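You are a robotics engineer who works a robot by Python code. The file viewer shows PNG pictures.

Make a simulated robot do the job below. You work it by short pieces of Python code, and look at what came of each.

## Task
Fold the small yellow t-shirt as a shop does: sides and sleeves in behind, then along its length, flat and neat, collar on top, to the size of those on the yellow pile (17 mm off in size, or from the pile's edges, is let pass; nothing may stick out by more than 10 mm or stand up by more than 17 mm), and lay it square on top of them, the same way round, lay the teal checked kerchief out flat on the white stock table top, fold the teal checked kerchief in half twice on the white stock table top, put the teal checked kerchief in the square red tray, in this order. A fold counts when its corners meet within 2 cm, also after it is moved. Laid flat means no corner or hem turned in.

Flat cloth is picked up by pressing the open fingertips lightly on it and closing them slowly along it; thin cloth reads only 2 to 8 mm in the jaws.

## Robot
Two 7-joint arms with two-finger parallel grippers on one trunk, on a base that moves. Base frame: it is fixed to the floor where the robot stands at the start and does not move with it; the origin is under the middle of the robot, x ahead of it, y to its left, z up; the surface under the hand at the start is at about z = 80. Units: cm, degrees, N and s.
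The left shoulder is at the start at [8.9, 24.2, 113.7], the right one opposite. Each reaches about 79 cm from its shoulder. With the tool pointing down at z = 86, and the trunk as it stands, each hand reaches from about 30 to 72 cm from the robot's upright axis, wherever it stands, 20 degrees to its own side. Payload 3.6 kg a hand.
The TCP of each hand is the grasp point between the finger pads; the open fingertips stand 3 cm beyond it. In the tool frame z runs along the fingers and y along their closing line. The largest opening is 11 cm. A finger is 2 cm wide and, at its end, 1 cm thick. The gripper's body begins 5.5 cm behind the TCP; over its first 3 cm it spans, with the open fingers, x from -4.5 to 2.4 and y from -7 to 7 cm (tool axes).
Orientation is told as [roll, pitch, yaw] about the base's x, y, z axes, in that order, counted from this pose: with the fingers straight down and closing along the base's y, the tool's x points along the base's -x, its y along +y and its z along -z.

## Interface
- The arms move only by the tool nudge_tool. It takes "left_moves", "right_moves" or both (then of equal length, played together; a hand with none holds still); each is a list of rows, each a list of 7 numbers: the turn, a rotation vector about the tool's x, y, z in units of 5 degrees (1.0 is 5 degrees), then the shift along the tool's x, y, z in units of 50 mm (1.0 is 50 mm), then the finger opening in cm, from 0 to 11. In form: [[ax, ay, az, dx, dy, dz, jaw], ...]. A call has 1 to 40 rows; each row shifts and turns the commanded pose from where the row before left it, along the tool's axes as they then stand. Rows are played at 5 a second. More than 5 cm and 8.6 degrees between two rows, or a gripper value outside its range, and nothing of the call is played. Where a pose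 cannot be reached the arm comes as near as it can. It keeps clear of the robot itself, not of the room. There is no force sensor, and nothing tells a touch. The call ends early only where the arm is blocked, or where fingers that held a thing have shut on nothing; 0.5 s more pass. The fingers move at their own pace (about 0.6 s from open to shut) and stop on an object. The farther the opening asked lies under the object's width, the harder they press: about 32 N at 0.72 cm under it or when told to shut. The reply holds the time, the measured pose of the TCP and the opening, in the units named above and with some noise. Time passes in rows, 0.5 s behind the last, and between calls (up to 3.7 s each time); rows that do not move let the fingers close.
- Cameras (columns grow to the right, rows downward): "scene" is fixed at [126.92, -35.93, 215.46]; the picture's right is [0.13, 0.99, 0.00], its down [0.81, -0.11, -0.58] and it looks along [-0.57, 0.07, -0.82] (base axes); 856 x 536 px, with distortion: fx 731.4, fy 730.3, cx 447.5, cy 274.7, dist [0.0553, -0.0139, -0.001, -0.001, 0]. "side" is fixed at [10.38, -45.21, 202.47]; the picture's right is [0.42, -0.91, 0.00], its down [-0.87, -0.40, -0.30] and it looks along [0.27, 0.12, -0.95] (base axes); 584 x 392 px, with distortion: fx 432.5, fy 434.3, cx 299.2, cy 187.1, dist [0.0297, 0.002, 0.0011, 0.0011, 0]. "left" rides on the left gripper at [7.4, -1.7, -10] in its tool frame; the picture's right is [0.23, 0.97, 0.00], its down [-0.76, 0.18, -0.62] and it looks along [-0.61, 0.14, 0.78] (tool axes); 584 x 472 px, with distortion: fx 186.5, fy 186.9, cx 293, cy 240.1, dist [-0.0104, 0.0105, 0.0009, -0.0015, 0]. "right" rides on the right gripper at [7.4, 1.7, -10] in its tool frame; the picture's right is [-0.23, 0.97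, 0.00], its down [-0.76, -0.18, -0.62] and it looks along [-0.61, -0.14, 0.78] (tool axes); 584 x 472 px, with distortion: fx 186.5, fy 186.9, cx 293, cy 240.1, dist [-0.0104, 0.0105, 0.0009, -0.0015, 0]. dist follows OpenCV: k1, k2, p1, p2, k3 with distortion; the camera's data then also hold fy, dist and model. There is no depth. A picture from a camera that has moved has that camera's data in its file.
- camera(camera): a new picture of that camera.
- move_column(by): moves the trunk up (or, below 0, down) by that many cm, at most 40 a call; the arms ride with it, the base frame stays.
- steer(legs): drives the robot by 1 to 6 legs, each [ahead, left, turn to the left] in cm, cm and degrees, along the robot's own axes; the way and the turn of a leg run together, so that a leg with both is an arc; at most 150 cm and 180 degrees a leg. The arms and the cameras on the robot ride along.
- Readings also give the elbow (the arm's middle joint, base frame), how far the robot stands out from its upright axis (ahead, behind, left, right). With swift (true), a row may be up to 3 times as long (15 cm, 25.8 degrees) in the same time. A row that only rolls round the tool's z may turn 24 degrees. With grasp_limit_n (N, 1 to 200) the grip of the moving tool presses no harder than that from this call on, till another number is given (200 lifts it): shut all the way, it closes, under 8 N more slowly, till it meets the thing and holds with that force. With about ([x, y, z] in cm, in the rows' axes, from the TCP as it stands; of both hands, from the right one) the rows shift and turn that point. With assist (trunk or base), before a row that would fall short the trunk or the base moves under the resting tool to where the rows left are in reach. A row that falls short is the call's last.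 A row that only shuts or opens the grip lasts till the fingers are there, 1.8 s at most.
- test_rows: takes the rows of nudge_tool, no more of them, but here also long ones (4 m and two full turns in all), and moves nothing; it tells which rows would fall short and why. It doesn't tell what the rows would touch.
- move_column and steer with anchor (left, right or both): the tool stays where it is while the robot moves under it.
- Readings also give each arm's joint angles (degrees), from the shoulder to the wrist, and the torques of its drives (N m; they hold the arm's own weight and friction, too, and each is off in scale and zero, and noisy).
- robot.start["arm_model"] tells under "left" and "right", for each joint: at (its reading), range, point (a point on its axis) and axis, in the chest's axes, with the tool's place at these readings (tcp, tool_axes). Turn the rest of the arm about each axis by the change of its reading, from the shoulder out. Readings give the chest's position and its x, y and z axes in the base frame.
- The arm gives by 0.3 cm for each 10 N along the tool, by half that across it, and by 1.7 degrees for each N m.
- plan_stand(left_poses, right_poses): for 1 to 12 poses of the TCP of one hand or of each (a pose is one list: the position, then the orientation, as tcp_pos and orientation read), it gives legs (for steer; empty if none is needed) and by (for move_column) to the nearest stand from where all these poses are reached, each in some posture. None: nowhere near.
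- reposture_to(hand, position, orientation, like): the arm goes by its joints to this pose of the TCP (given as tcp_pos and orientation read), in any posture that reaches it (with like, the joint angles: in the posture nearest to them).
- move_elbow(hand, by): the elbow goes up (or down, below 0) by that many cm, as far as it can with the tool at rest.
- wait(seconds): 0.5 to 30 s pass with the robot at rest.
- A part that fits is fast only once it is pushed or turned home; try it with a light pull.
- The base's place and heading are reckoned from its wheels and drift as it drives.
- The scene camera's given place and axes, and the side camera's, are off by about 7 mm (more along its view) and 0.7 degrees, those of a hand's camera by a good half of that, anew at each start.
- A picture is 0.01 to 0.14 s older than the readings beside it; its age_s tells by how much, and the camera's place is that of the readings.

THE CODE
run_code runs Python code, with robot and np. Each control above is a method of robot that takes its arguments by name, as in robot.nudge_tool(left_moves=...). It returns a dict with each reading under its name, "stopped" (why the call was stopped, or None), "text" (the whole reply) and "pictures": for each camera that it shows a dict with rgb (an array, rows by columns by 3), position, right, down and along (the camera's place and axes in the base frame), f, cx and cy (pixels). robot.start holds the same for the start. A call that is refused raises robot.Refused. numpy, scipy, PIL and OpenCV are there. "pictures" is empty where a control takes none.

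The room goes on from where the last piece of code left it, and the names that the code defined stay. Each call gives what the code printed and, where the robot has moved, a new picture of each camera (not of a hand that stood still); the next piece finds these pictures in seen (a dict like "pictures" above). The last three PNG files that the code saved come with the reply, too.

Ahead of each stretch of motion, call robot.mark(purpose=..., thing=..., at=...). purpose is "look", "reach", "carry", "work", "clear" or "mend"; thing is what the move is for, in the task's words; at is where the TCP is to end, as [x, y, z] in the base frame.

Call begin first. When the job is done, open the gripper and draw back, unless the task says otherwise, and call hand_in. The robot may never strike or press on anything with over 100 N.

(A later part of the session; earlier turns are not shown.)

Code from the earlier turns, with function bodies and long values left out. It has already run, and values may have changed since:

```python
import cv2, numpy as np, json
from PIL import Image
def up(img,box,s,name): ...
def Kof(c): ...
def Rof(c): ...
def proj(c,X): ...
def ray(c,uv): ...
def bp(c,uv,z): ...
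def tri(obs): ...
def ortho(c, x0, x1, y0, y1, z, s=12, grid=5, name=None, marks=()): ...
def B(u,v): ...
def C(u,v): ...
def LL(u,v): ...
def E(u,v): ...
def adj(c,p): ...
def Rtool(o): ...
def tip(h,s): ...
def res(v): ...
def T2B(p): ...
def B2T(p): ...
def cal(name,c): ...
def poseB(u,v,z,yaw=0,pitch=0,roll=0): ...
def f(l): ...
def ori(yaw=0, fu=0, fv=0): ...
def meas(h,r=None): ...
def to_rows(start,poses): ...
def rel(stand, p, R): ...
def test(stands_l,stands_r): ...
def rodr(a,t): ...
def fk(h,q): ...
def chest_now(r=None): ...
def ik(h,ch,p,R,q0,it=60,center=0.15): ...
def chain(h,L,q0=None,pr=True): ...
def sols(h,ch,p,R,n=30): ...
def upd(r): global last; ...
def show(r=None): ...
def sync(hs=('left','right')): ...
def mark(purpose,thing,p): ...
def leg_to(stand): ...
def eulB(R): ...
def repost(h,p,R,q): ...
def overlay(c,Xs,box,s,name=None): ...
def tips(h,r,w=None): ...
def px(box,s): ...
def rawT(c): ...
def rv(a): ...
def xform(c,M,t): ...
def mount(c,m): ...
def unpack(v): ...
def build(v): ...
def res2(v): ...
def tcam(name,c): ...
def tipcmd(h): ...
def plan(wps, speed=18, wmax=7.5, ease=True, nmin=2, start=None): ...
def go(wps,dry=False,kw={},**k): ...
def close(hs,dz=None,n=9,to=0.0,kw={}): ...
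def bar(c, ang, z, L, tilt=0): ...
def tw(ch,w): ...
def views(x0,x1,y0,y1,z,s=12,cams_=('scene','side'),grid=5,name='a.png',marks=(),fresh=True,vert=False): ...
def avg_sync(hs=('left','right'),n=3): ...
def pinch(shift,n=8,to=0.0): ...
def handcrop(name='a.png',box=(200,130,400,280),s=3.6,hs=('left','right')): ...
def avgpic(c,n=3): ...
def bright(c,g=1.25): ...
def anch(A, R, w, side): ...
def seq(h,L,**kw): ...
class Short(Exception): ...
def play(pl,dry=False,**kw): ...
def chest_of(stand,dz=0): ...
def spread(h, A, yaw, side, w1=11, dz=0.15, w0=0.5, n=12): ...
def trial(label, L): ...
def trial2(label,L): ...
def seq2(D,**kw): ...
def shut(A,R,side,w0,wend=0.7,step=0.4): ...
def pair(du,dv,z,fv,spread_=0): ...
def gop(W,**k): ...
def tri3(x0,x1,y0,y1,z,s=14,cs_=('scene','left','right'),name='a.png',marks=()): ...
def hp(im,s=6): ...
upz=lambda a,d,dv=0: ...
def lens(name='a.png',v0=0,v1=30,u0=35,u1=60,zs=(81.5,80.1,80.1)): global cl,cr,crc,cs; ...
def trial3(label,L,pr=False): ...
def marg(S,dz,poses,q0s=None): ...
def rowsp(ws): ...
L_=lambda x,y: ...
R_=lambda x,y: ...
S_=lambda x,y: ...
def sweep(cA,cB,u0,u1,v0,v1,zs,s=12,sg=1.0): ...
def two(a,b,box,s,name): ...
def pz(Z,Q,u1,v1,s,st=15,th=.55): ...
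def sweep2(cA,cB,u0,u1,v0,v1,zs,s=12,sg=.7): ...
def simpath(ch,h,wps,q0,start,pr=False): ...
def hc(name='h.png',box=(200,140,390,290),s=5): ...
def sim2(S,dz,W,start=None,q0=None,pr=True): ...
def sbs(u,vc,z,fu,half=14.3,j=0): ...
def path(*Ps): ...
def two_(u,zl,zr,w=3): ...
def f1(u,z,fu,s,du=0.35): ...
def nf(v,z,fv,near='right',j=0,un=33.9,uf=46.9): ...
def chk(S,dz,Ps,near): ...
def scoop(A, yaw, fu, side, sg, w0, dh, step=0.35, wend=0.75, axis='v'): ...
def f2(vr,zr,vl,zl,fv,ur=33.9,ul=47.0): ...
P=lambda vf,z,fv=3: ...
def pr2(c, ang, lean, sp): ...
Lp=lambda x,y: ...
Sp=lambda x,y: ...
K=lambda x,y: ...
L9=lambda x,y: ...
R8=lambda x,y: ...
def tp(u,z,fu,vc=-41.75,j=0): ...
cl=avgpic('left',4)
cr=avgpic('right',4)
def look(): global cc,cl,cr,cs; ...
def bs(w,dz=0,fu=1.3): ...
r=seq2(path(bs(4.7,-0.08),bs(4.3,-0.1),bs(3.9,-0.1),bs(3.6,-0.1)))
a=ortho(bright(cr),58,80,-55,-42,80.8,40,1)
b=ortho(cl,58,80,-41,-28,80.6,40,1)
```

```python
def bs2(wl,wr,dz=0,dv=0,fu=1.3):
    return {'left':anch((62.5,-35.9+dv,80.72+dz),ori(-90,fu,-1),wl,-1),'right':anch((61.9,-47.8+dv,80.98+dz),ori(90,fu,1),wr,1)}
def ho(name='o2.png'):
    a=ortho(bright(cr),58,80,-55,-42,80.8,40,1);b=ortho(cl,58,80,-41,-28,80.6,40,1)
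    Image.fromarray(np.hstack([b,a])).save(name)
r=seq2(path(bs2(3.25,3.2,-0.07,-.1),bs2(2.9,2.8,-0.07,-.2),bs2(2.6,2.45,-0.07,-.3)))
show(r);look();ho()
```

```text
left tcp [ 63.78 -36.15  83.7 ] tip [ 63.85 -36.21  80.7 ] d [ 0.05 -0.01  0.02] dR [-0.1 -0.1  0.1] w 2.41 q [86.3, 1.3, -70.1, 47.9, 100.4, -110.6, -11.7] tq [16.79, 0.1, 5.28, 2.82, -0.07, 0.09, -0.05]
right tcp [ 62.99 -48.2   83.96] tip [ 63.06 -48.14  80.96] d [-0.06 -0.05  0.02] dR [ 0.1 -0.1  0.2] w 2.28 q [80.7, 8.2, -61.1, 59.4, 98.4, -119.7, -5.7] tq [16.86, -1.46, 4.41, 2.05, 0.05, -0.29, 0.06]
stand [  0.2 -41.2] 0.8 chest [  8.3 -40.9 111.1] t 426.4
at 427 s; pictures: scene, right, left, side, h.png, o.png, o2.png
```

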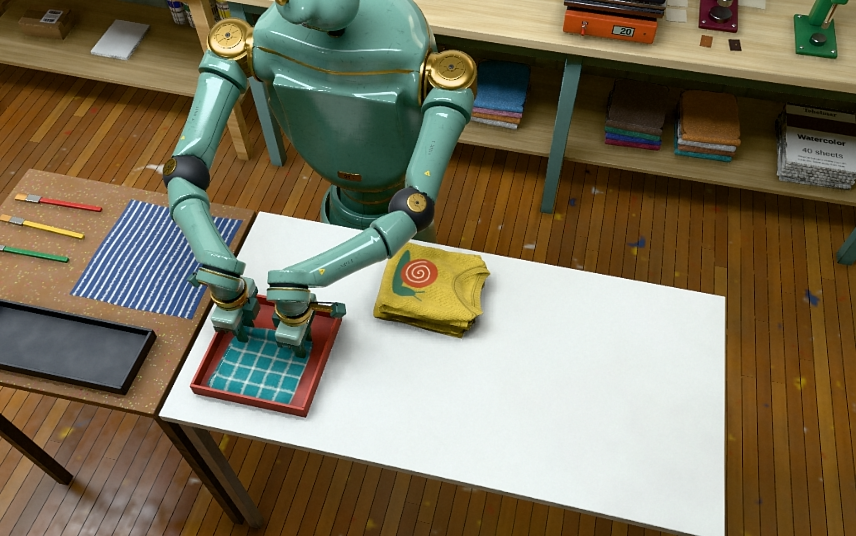

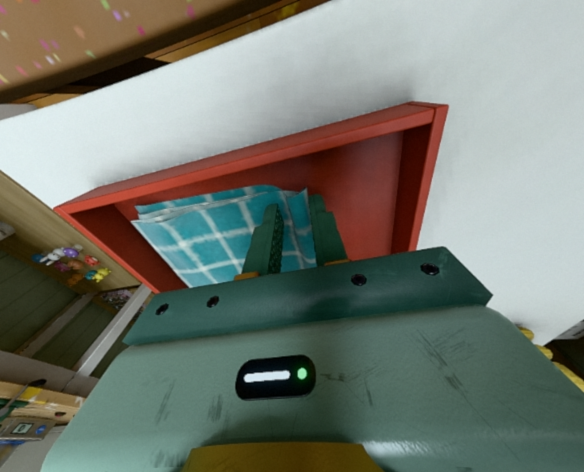

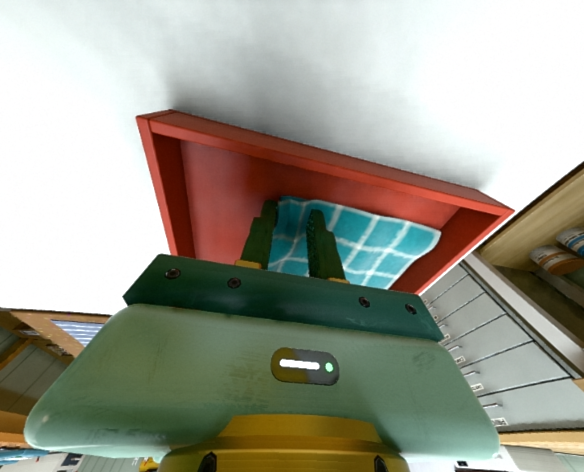

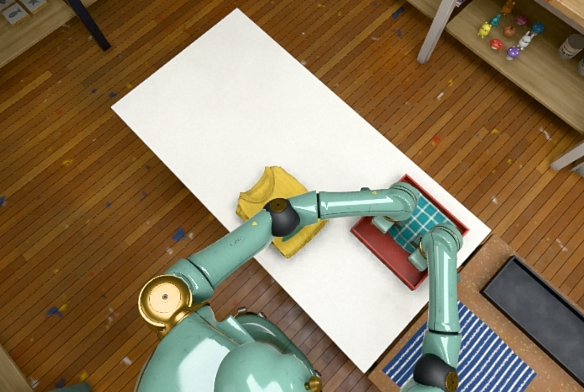

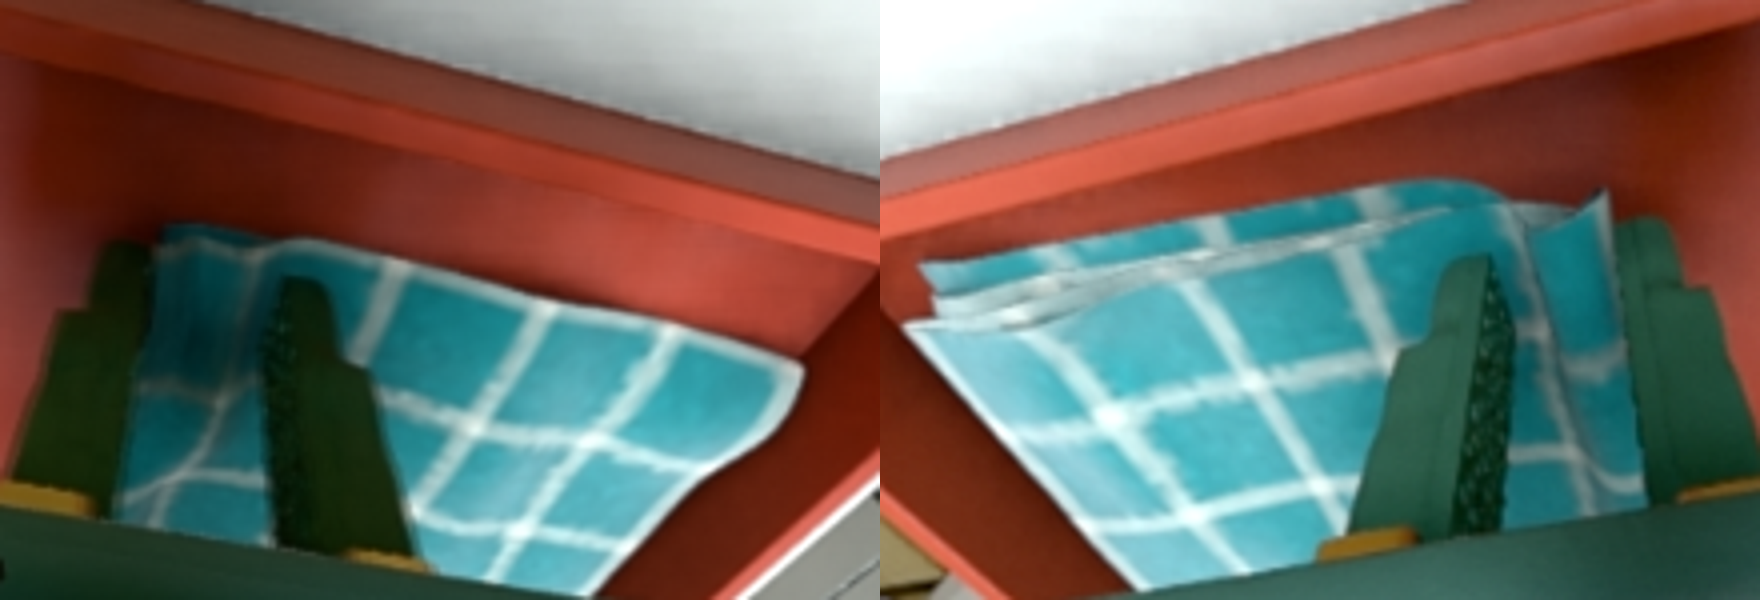

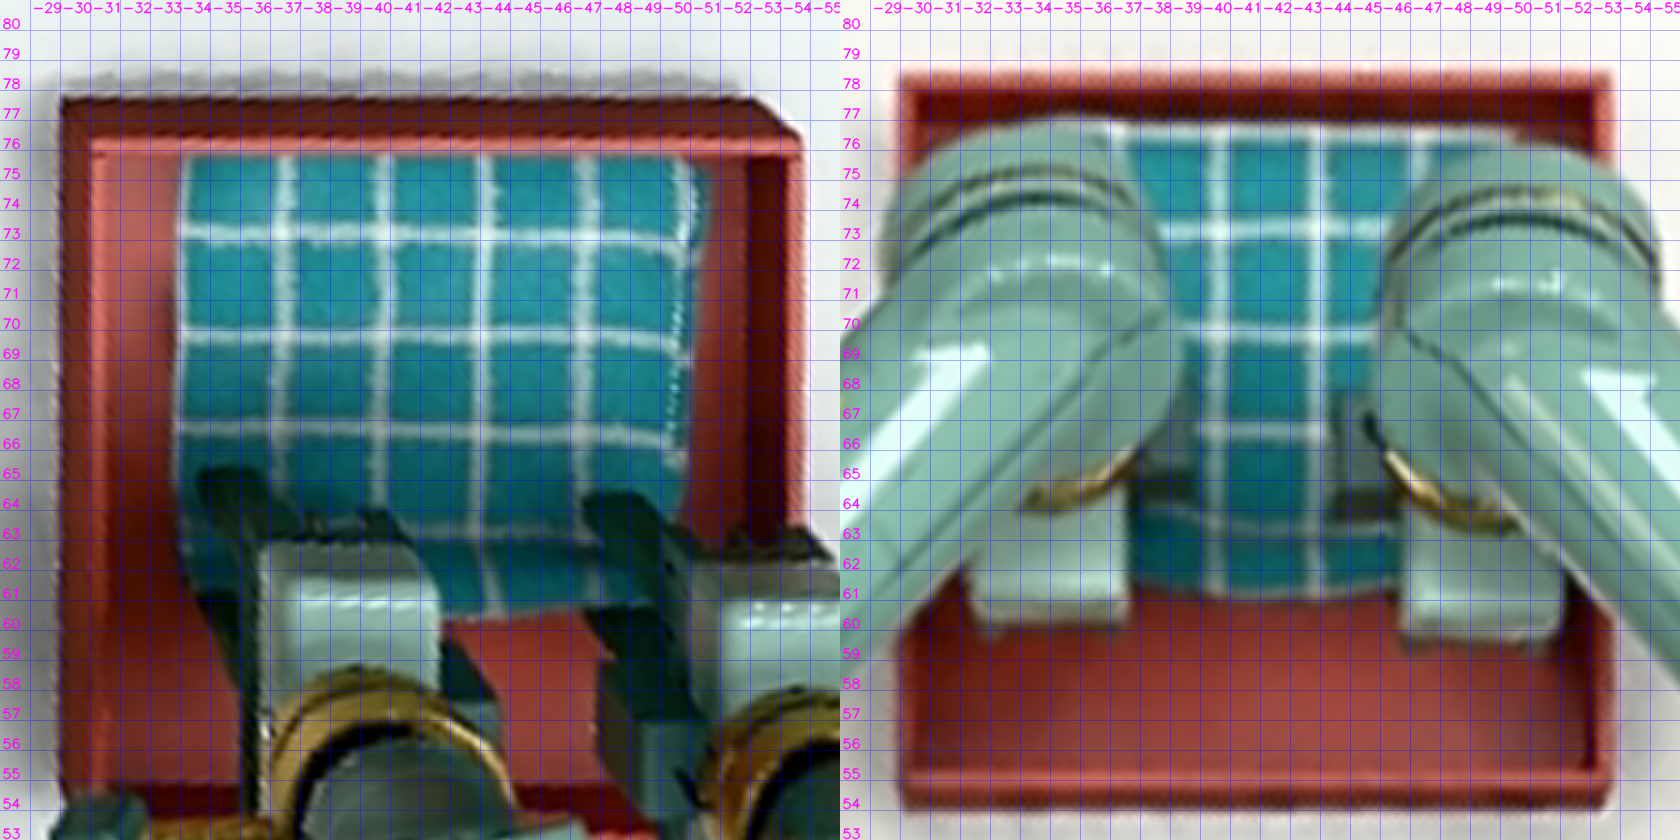

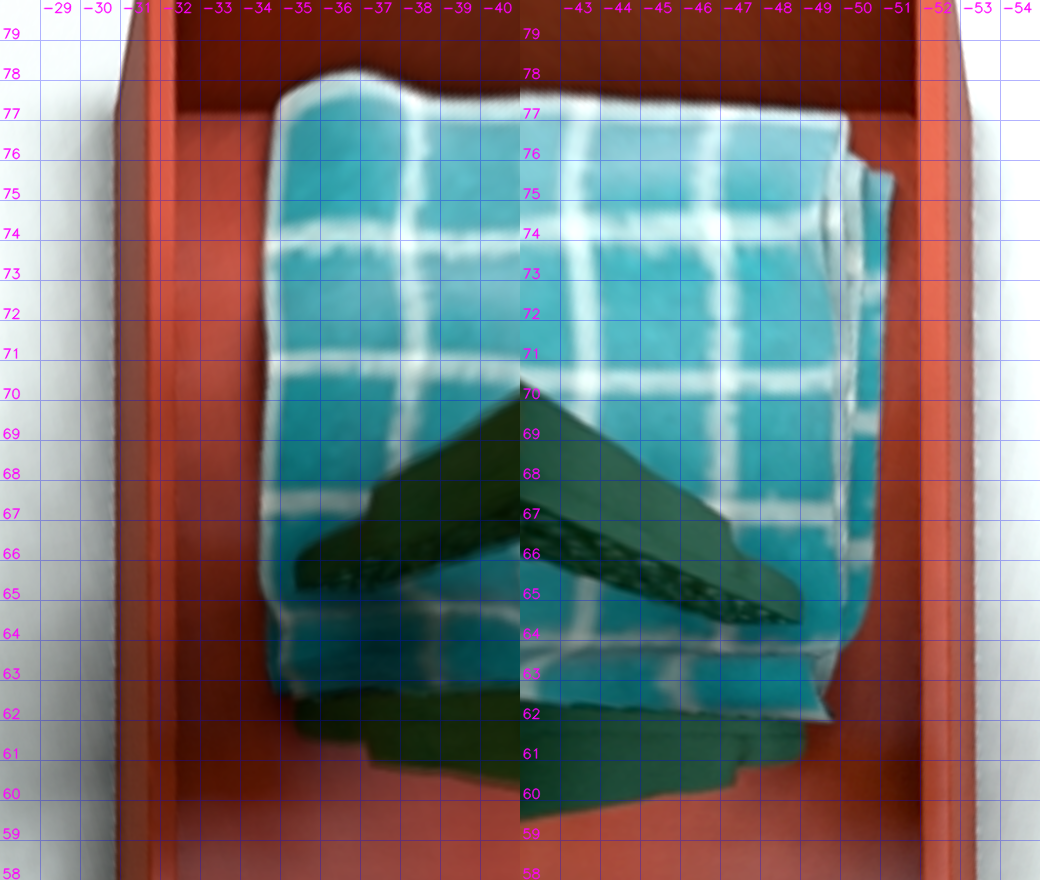

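```python
def sh(P,du,dz=0): return {h:(P[h][0]+np.array([du,0,dz]),P[h][1],P[h][2]) for h in P}
r=seq2(path(sh(bs2(2.3,2.1,-0.06,-.4),-0.1),sh(bs2(2.3,1.75,-0.06,-.5),-0.25)))
show(r);look();ho()
```

```text
left tcp [ 63.36 -36.36  83.66] tip [ 63.43 -36.41  80.66] d [ 0.03 -0.01 -0.02] dR [-0.1 -0.1  0.2] w 2.21 q [86.0, 1.8, -70.3, 49.7, 100.7, -111.1, -10.3] tq [16.97, 0.08, 5.59, 3.05, 0.08, -0.08, -0.05]
right tcp [ 62.47 -48.36  83.96] tip [ 62.55 -48.3   80.96] d [ 0.02 -0.    0.02] dR [ 0.  -0.2  0.2] w 1.68 q [80.1, 9.4, -61.4, 62.1, 99.1, -120.5, -4.0] tq [15.96, -0.65, 4.4, 2.69, 0.2, -0.22, 0.07]
stand [  0.2 -41.2] 0.8 chest [  8.3 -40.9 111.1] t 427.5
at 428 s; pictures: scene, right, left, side, h.png, o.png, o2.png
```

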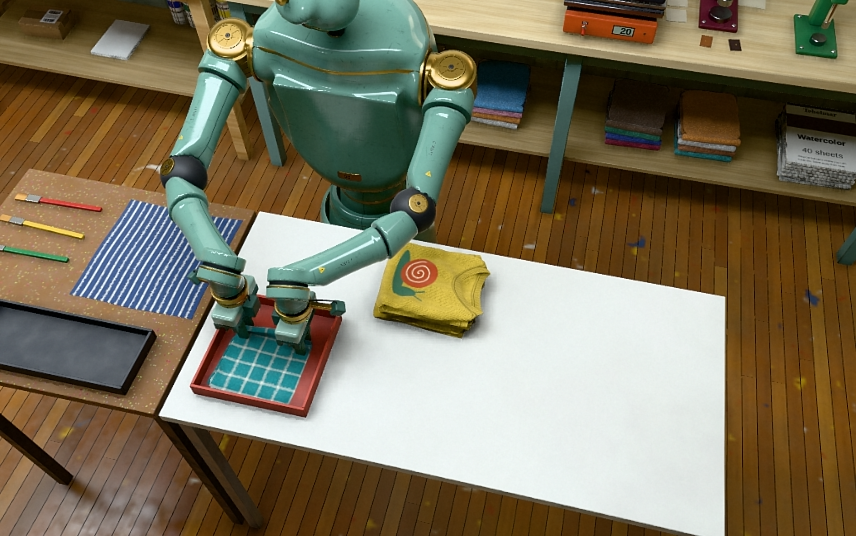

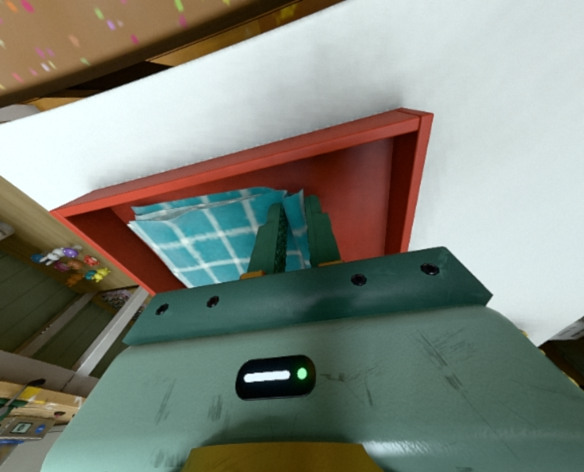

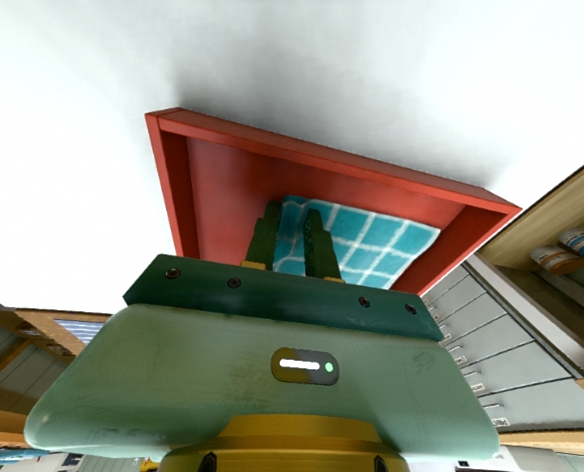

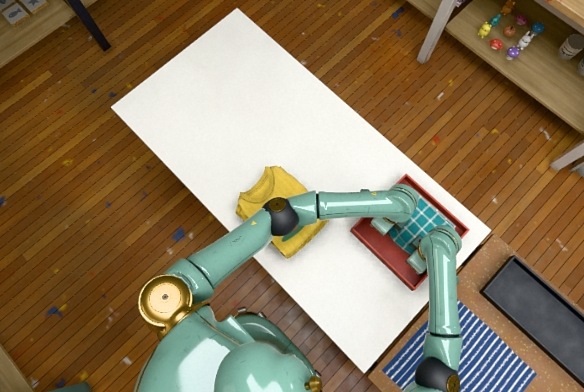

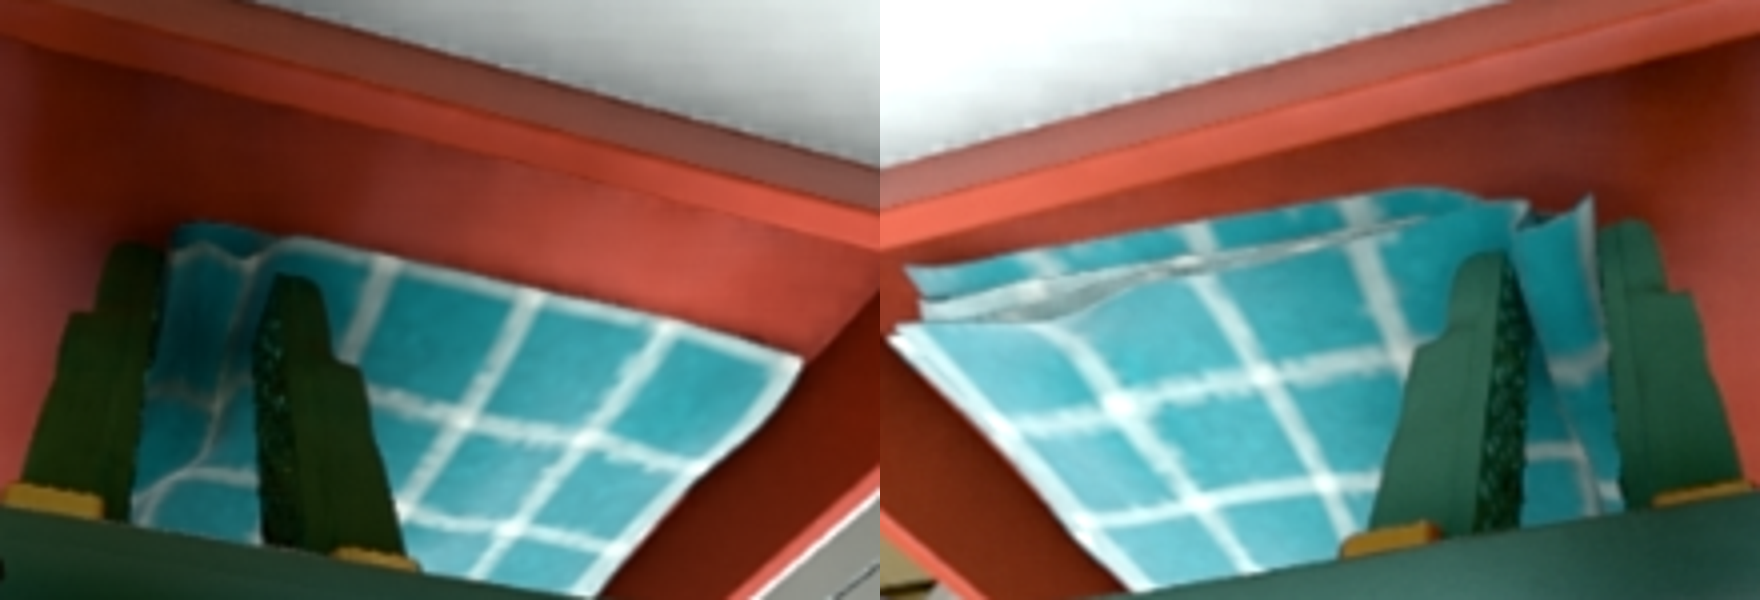

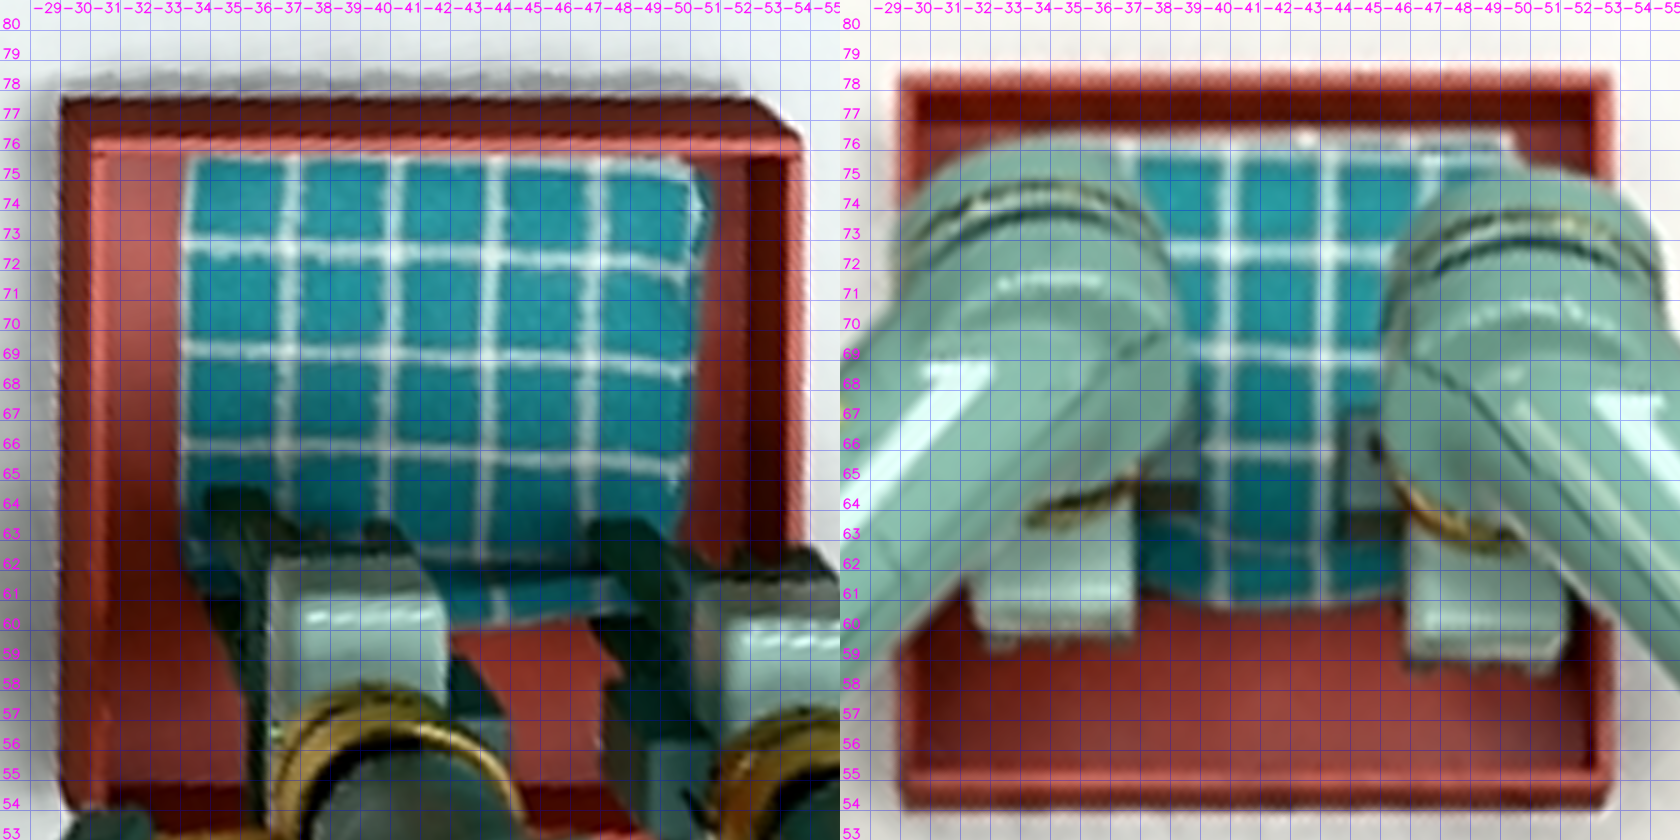

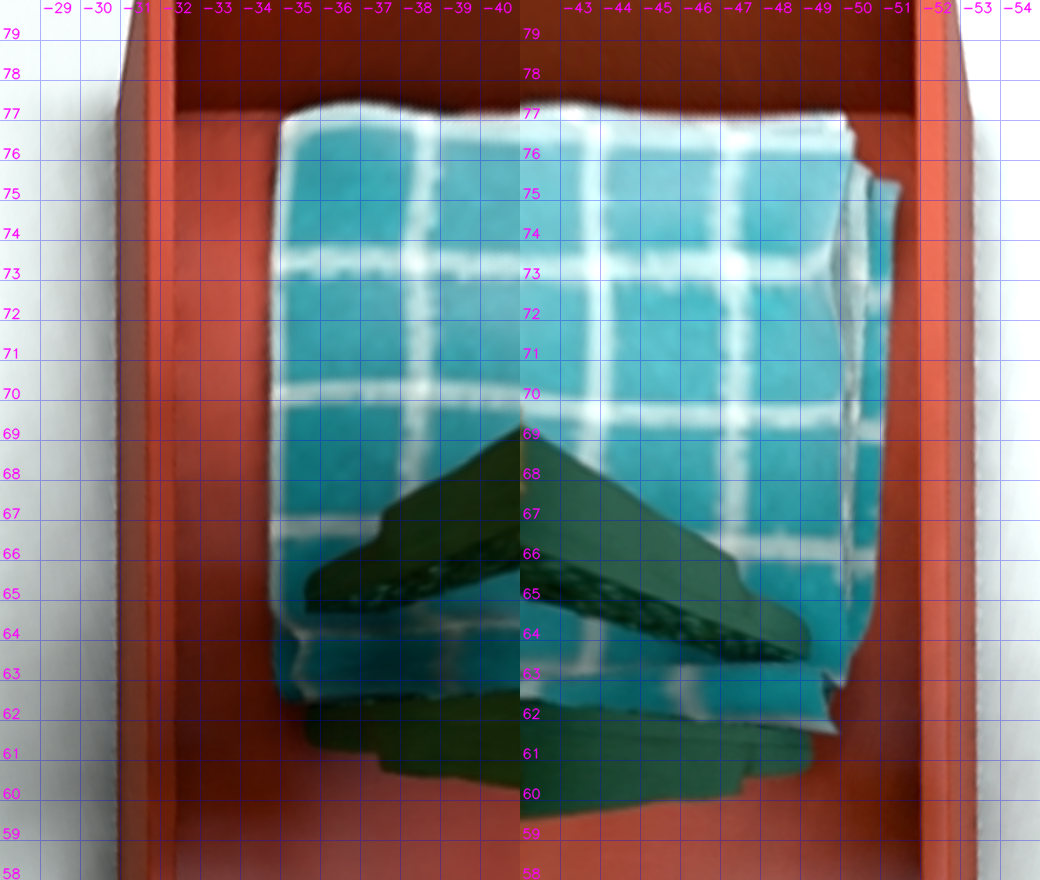

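```python
P0=sh(bs2(2.21,1.68,-0.06,-.5),-0.25)
Fl=P0['left'][0]+P0['left'][1][:,1]*2.21/2
Fr=P0['right'][0]-P0['right'][1][:,1]*1.68/2
print(Fl,Fr)
def fa(wl,wr,fu=1.3,dz=0):
    return {'left':anch(Fl+[0,0,dz],ori(-90,fu,-1),wl,1),'right':anch(Fr+[0,0,dz],ori(90,fu,1),wr,-1)}
r=seq2(path(fa(2.55,2.05,.8),fa(2.9,2.45,.3),fa(3.3,2.85,0),fa(3.7,3.25,-.3),fa(4.1,3.65,-.5),fa(4.5,4.05,-.5)))
show(r);look();ho()
```

```text
[ 64.45943118 -36.39956245  80.71013646] [ 63.32956759 -48.30033262  80.95811279]
left tcp [ 62.2  -36.39  83.7 ] tip [ 62.19 -36.45  80.7 ] d [-0.03 -0.04 -0.03] dR [-0.1 -0.2  0.2] w 4.52 q [85.5, 2.9, -70.4, 52.7, 103.4, -113.8, -7.2] tq [17.24, -0.59, 6.08, 2.48, 0.03, -0.09, -0.13]
right tcp [ 61.35 -48.42  84.02] tip [ 61.32 -48.37  81.02] d [ 0.02 -0.07  0.04] dR [ 0.  -0.   0.2] w 4.03 q [80.0, 10.3, -61.9, 64.0, 102.7, -123.1, -1.0] tq [15.87, -0.98, 4.67, 2.32, 0.2, -0.14, 0.06]
stand [  0.2 -41.2] 0.8 chest [  8.3 -40.9 111.1] t 429.2
at 429 s; pictures: scene, right, left, side, h.png, o.png, o2.png
```

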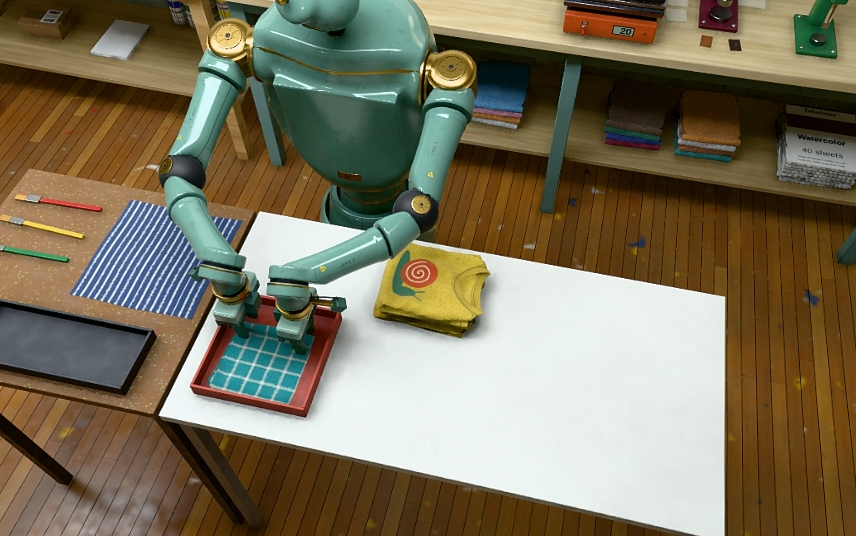

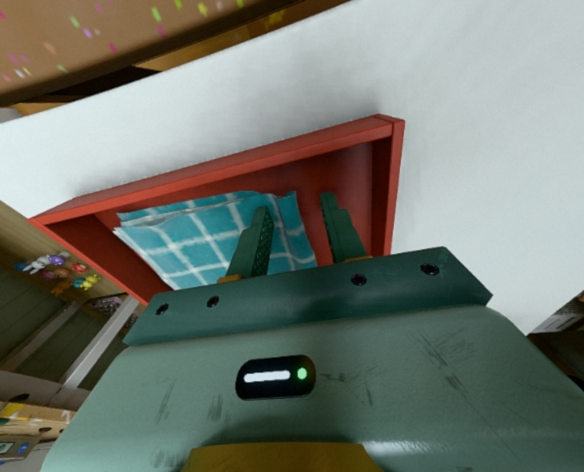

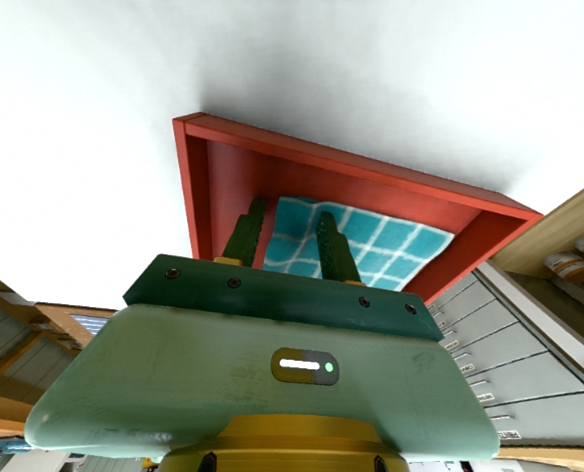

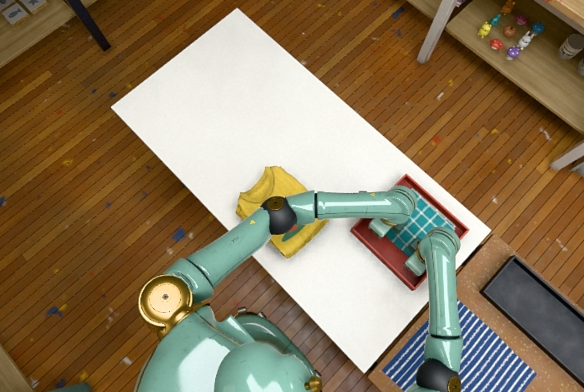

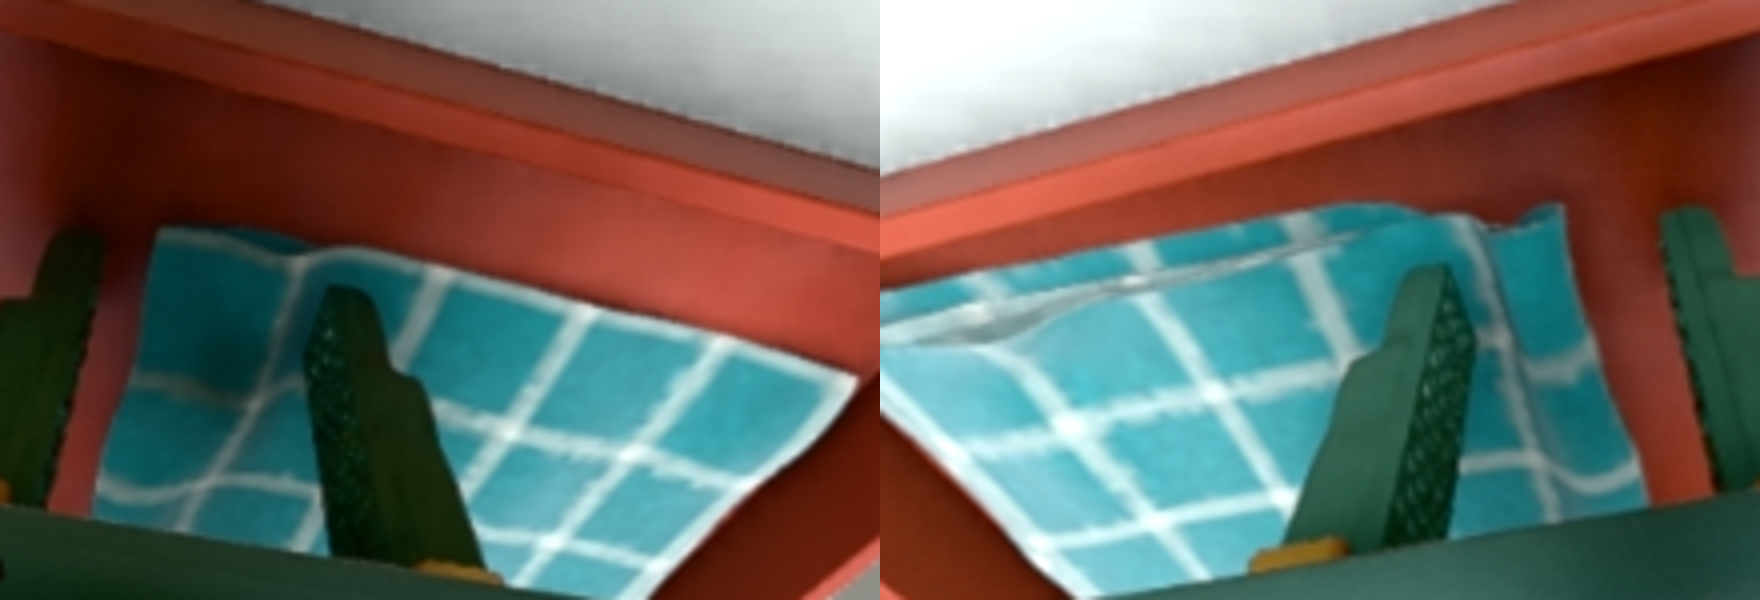

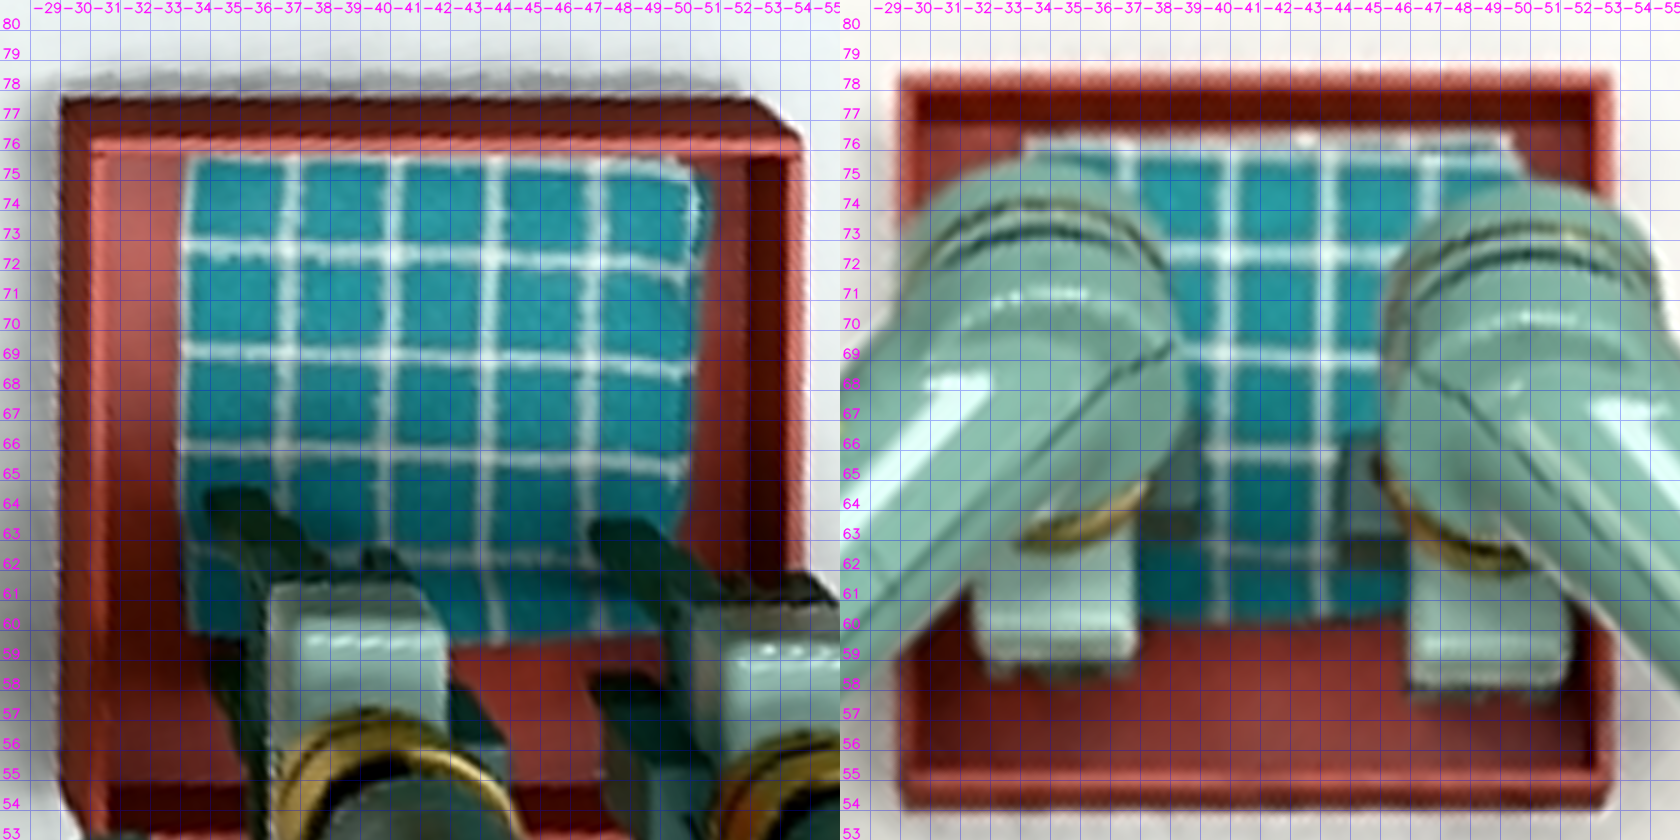

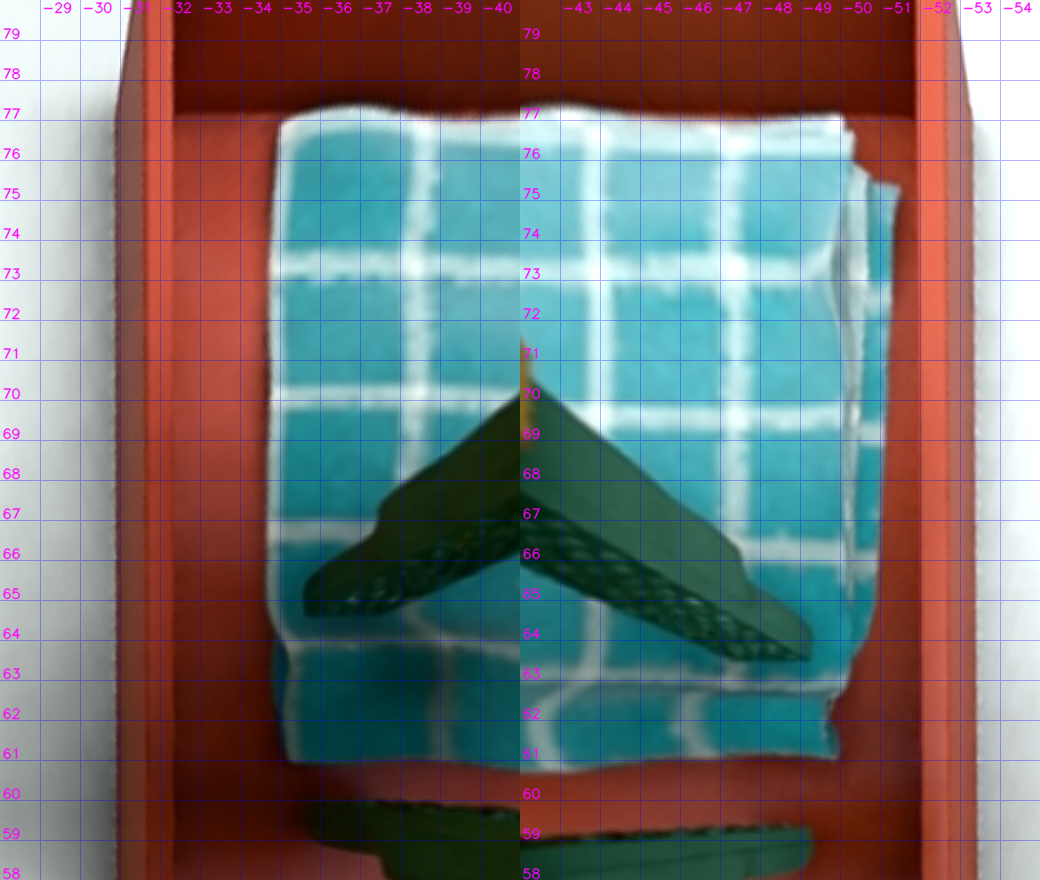

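```python
cl0,cr0=cl,cr
mark('clear','teal checked kerchief',(61.7,-42.4,86))
Pn=fa(4.5,4.05,-.5)
r=seq2(path(sh(Pn,0,0.5),sh(Pn,0,1.6),sh(Pn,0,3.2),sh(Pn,0,4.2)))
show(r);look();ho()
```

```text
left tcp [ 62.27 -36.39  87.88] tip [ 62.25 -36.45  84.88] d [ 0.03 -0.04 -0.05] dR [-0.1 -0.1  0.2] w 4.52 q [89.4, 3.6, -69.6, 54.7, 109.2, -119.6, -2.6] tq [17.63, -0.43, 6.29, 2.24, 0.06, -0.13, -0.09]
right tcp [ 61.4  -48.37  88.13] tip [ 61.36 -48.32  85.13] d [ 0.06 -0.02 -0.05] dR [-0.   0.2  0.2] w 4.03 q [84.5, 10.8, -62.4, 65.5, 110.2, -128.6, 4.0] tq [17.93, -1.54, 5.41, 2.1, 0.07, -0.15, 0.04]
stand [  0.2 -41.2] 0.8 chest [  8.4 -40.9 111.1] t 430.5
at 430 s; pictures: scene, right, left, side, h.png, o.png, o2.png
```

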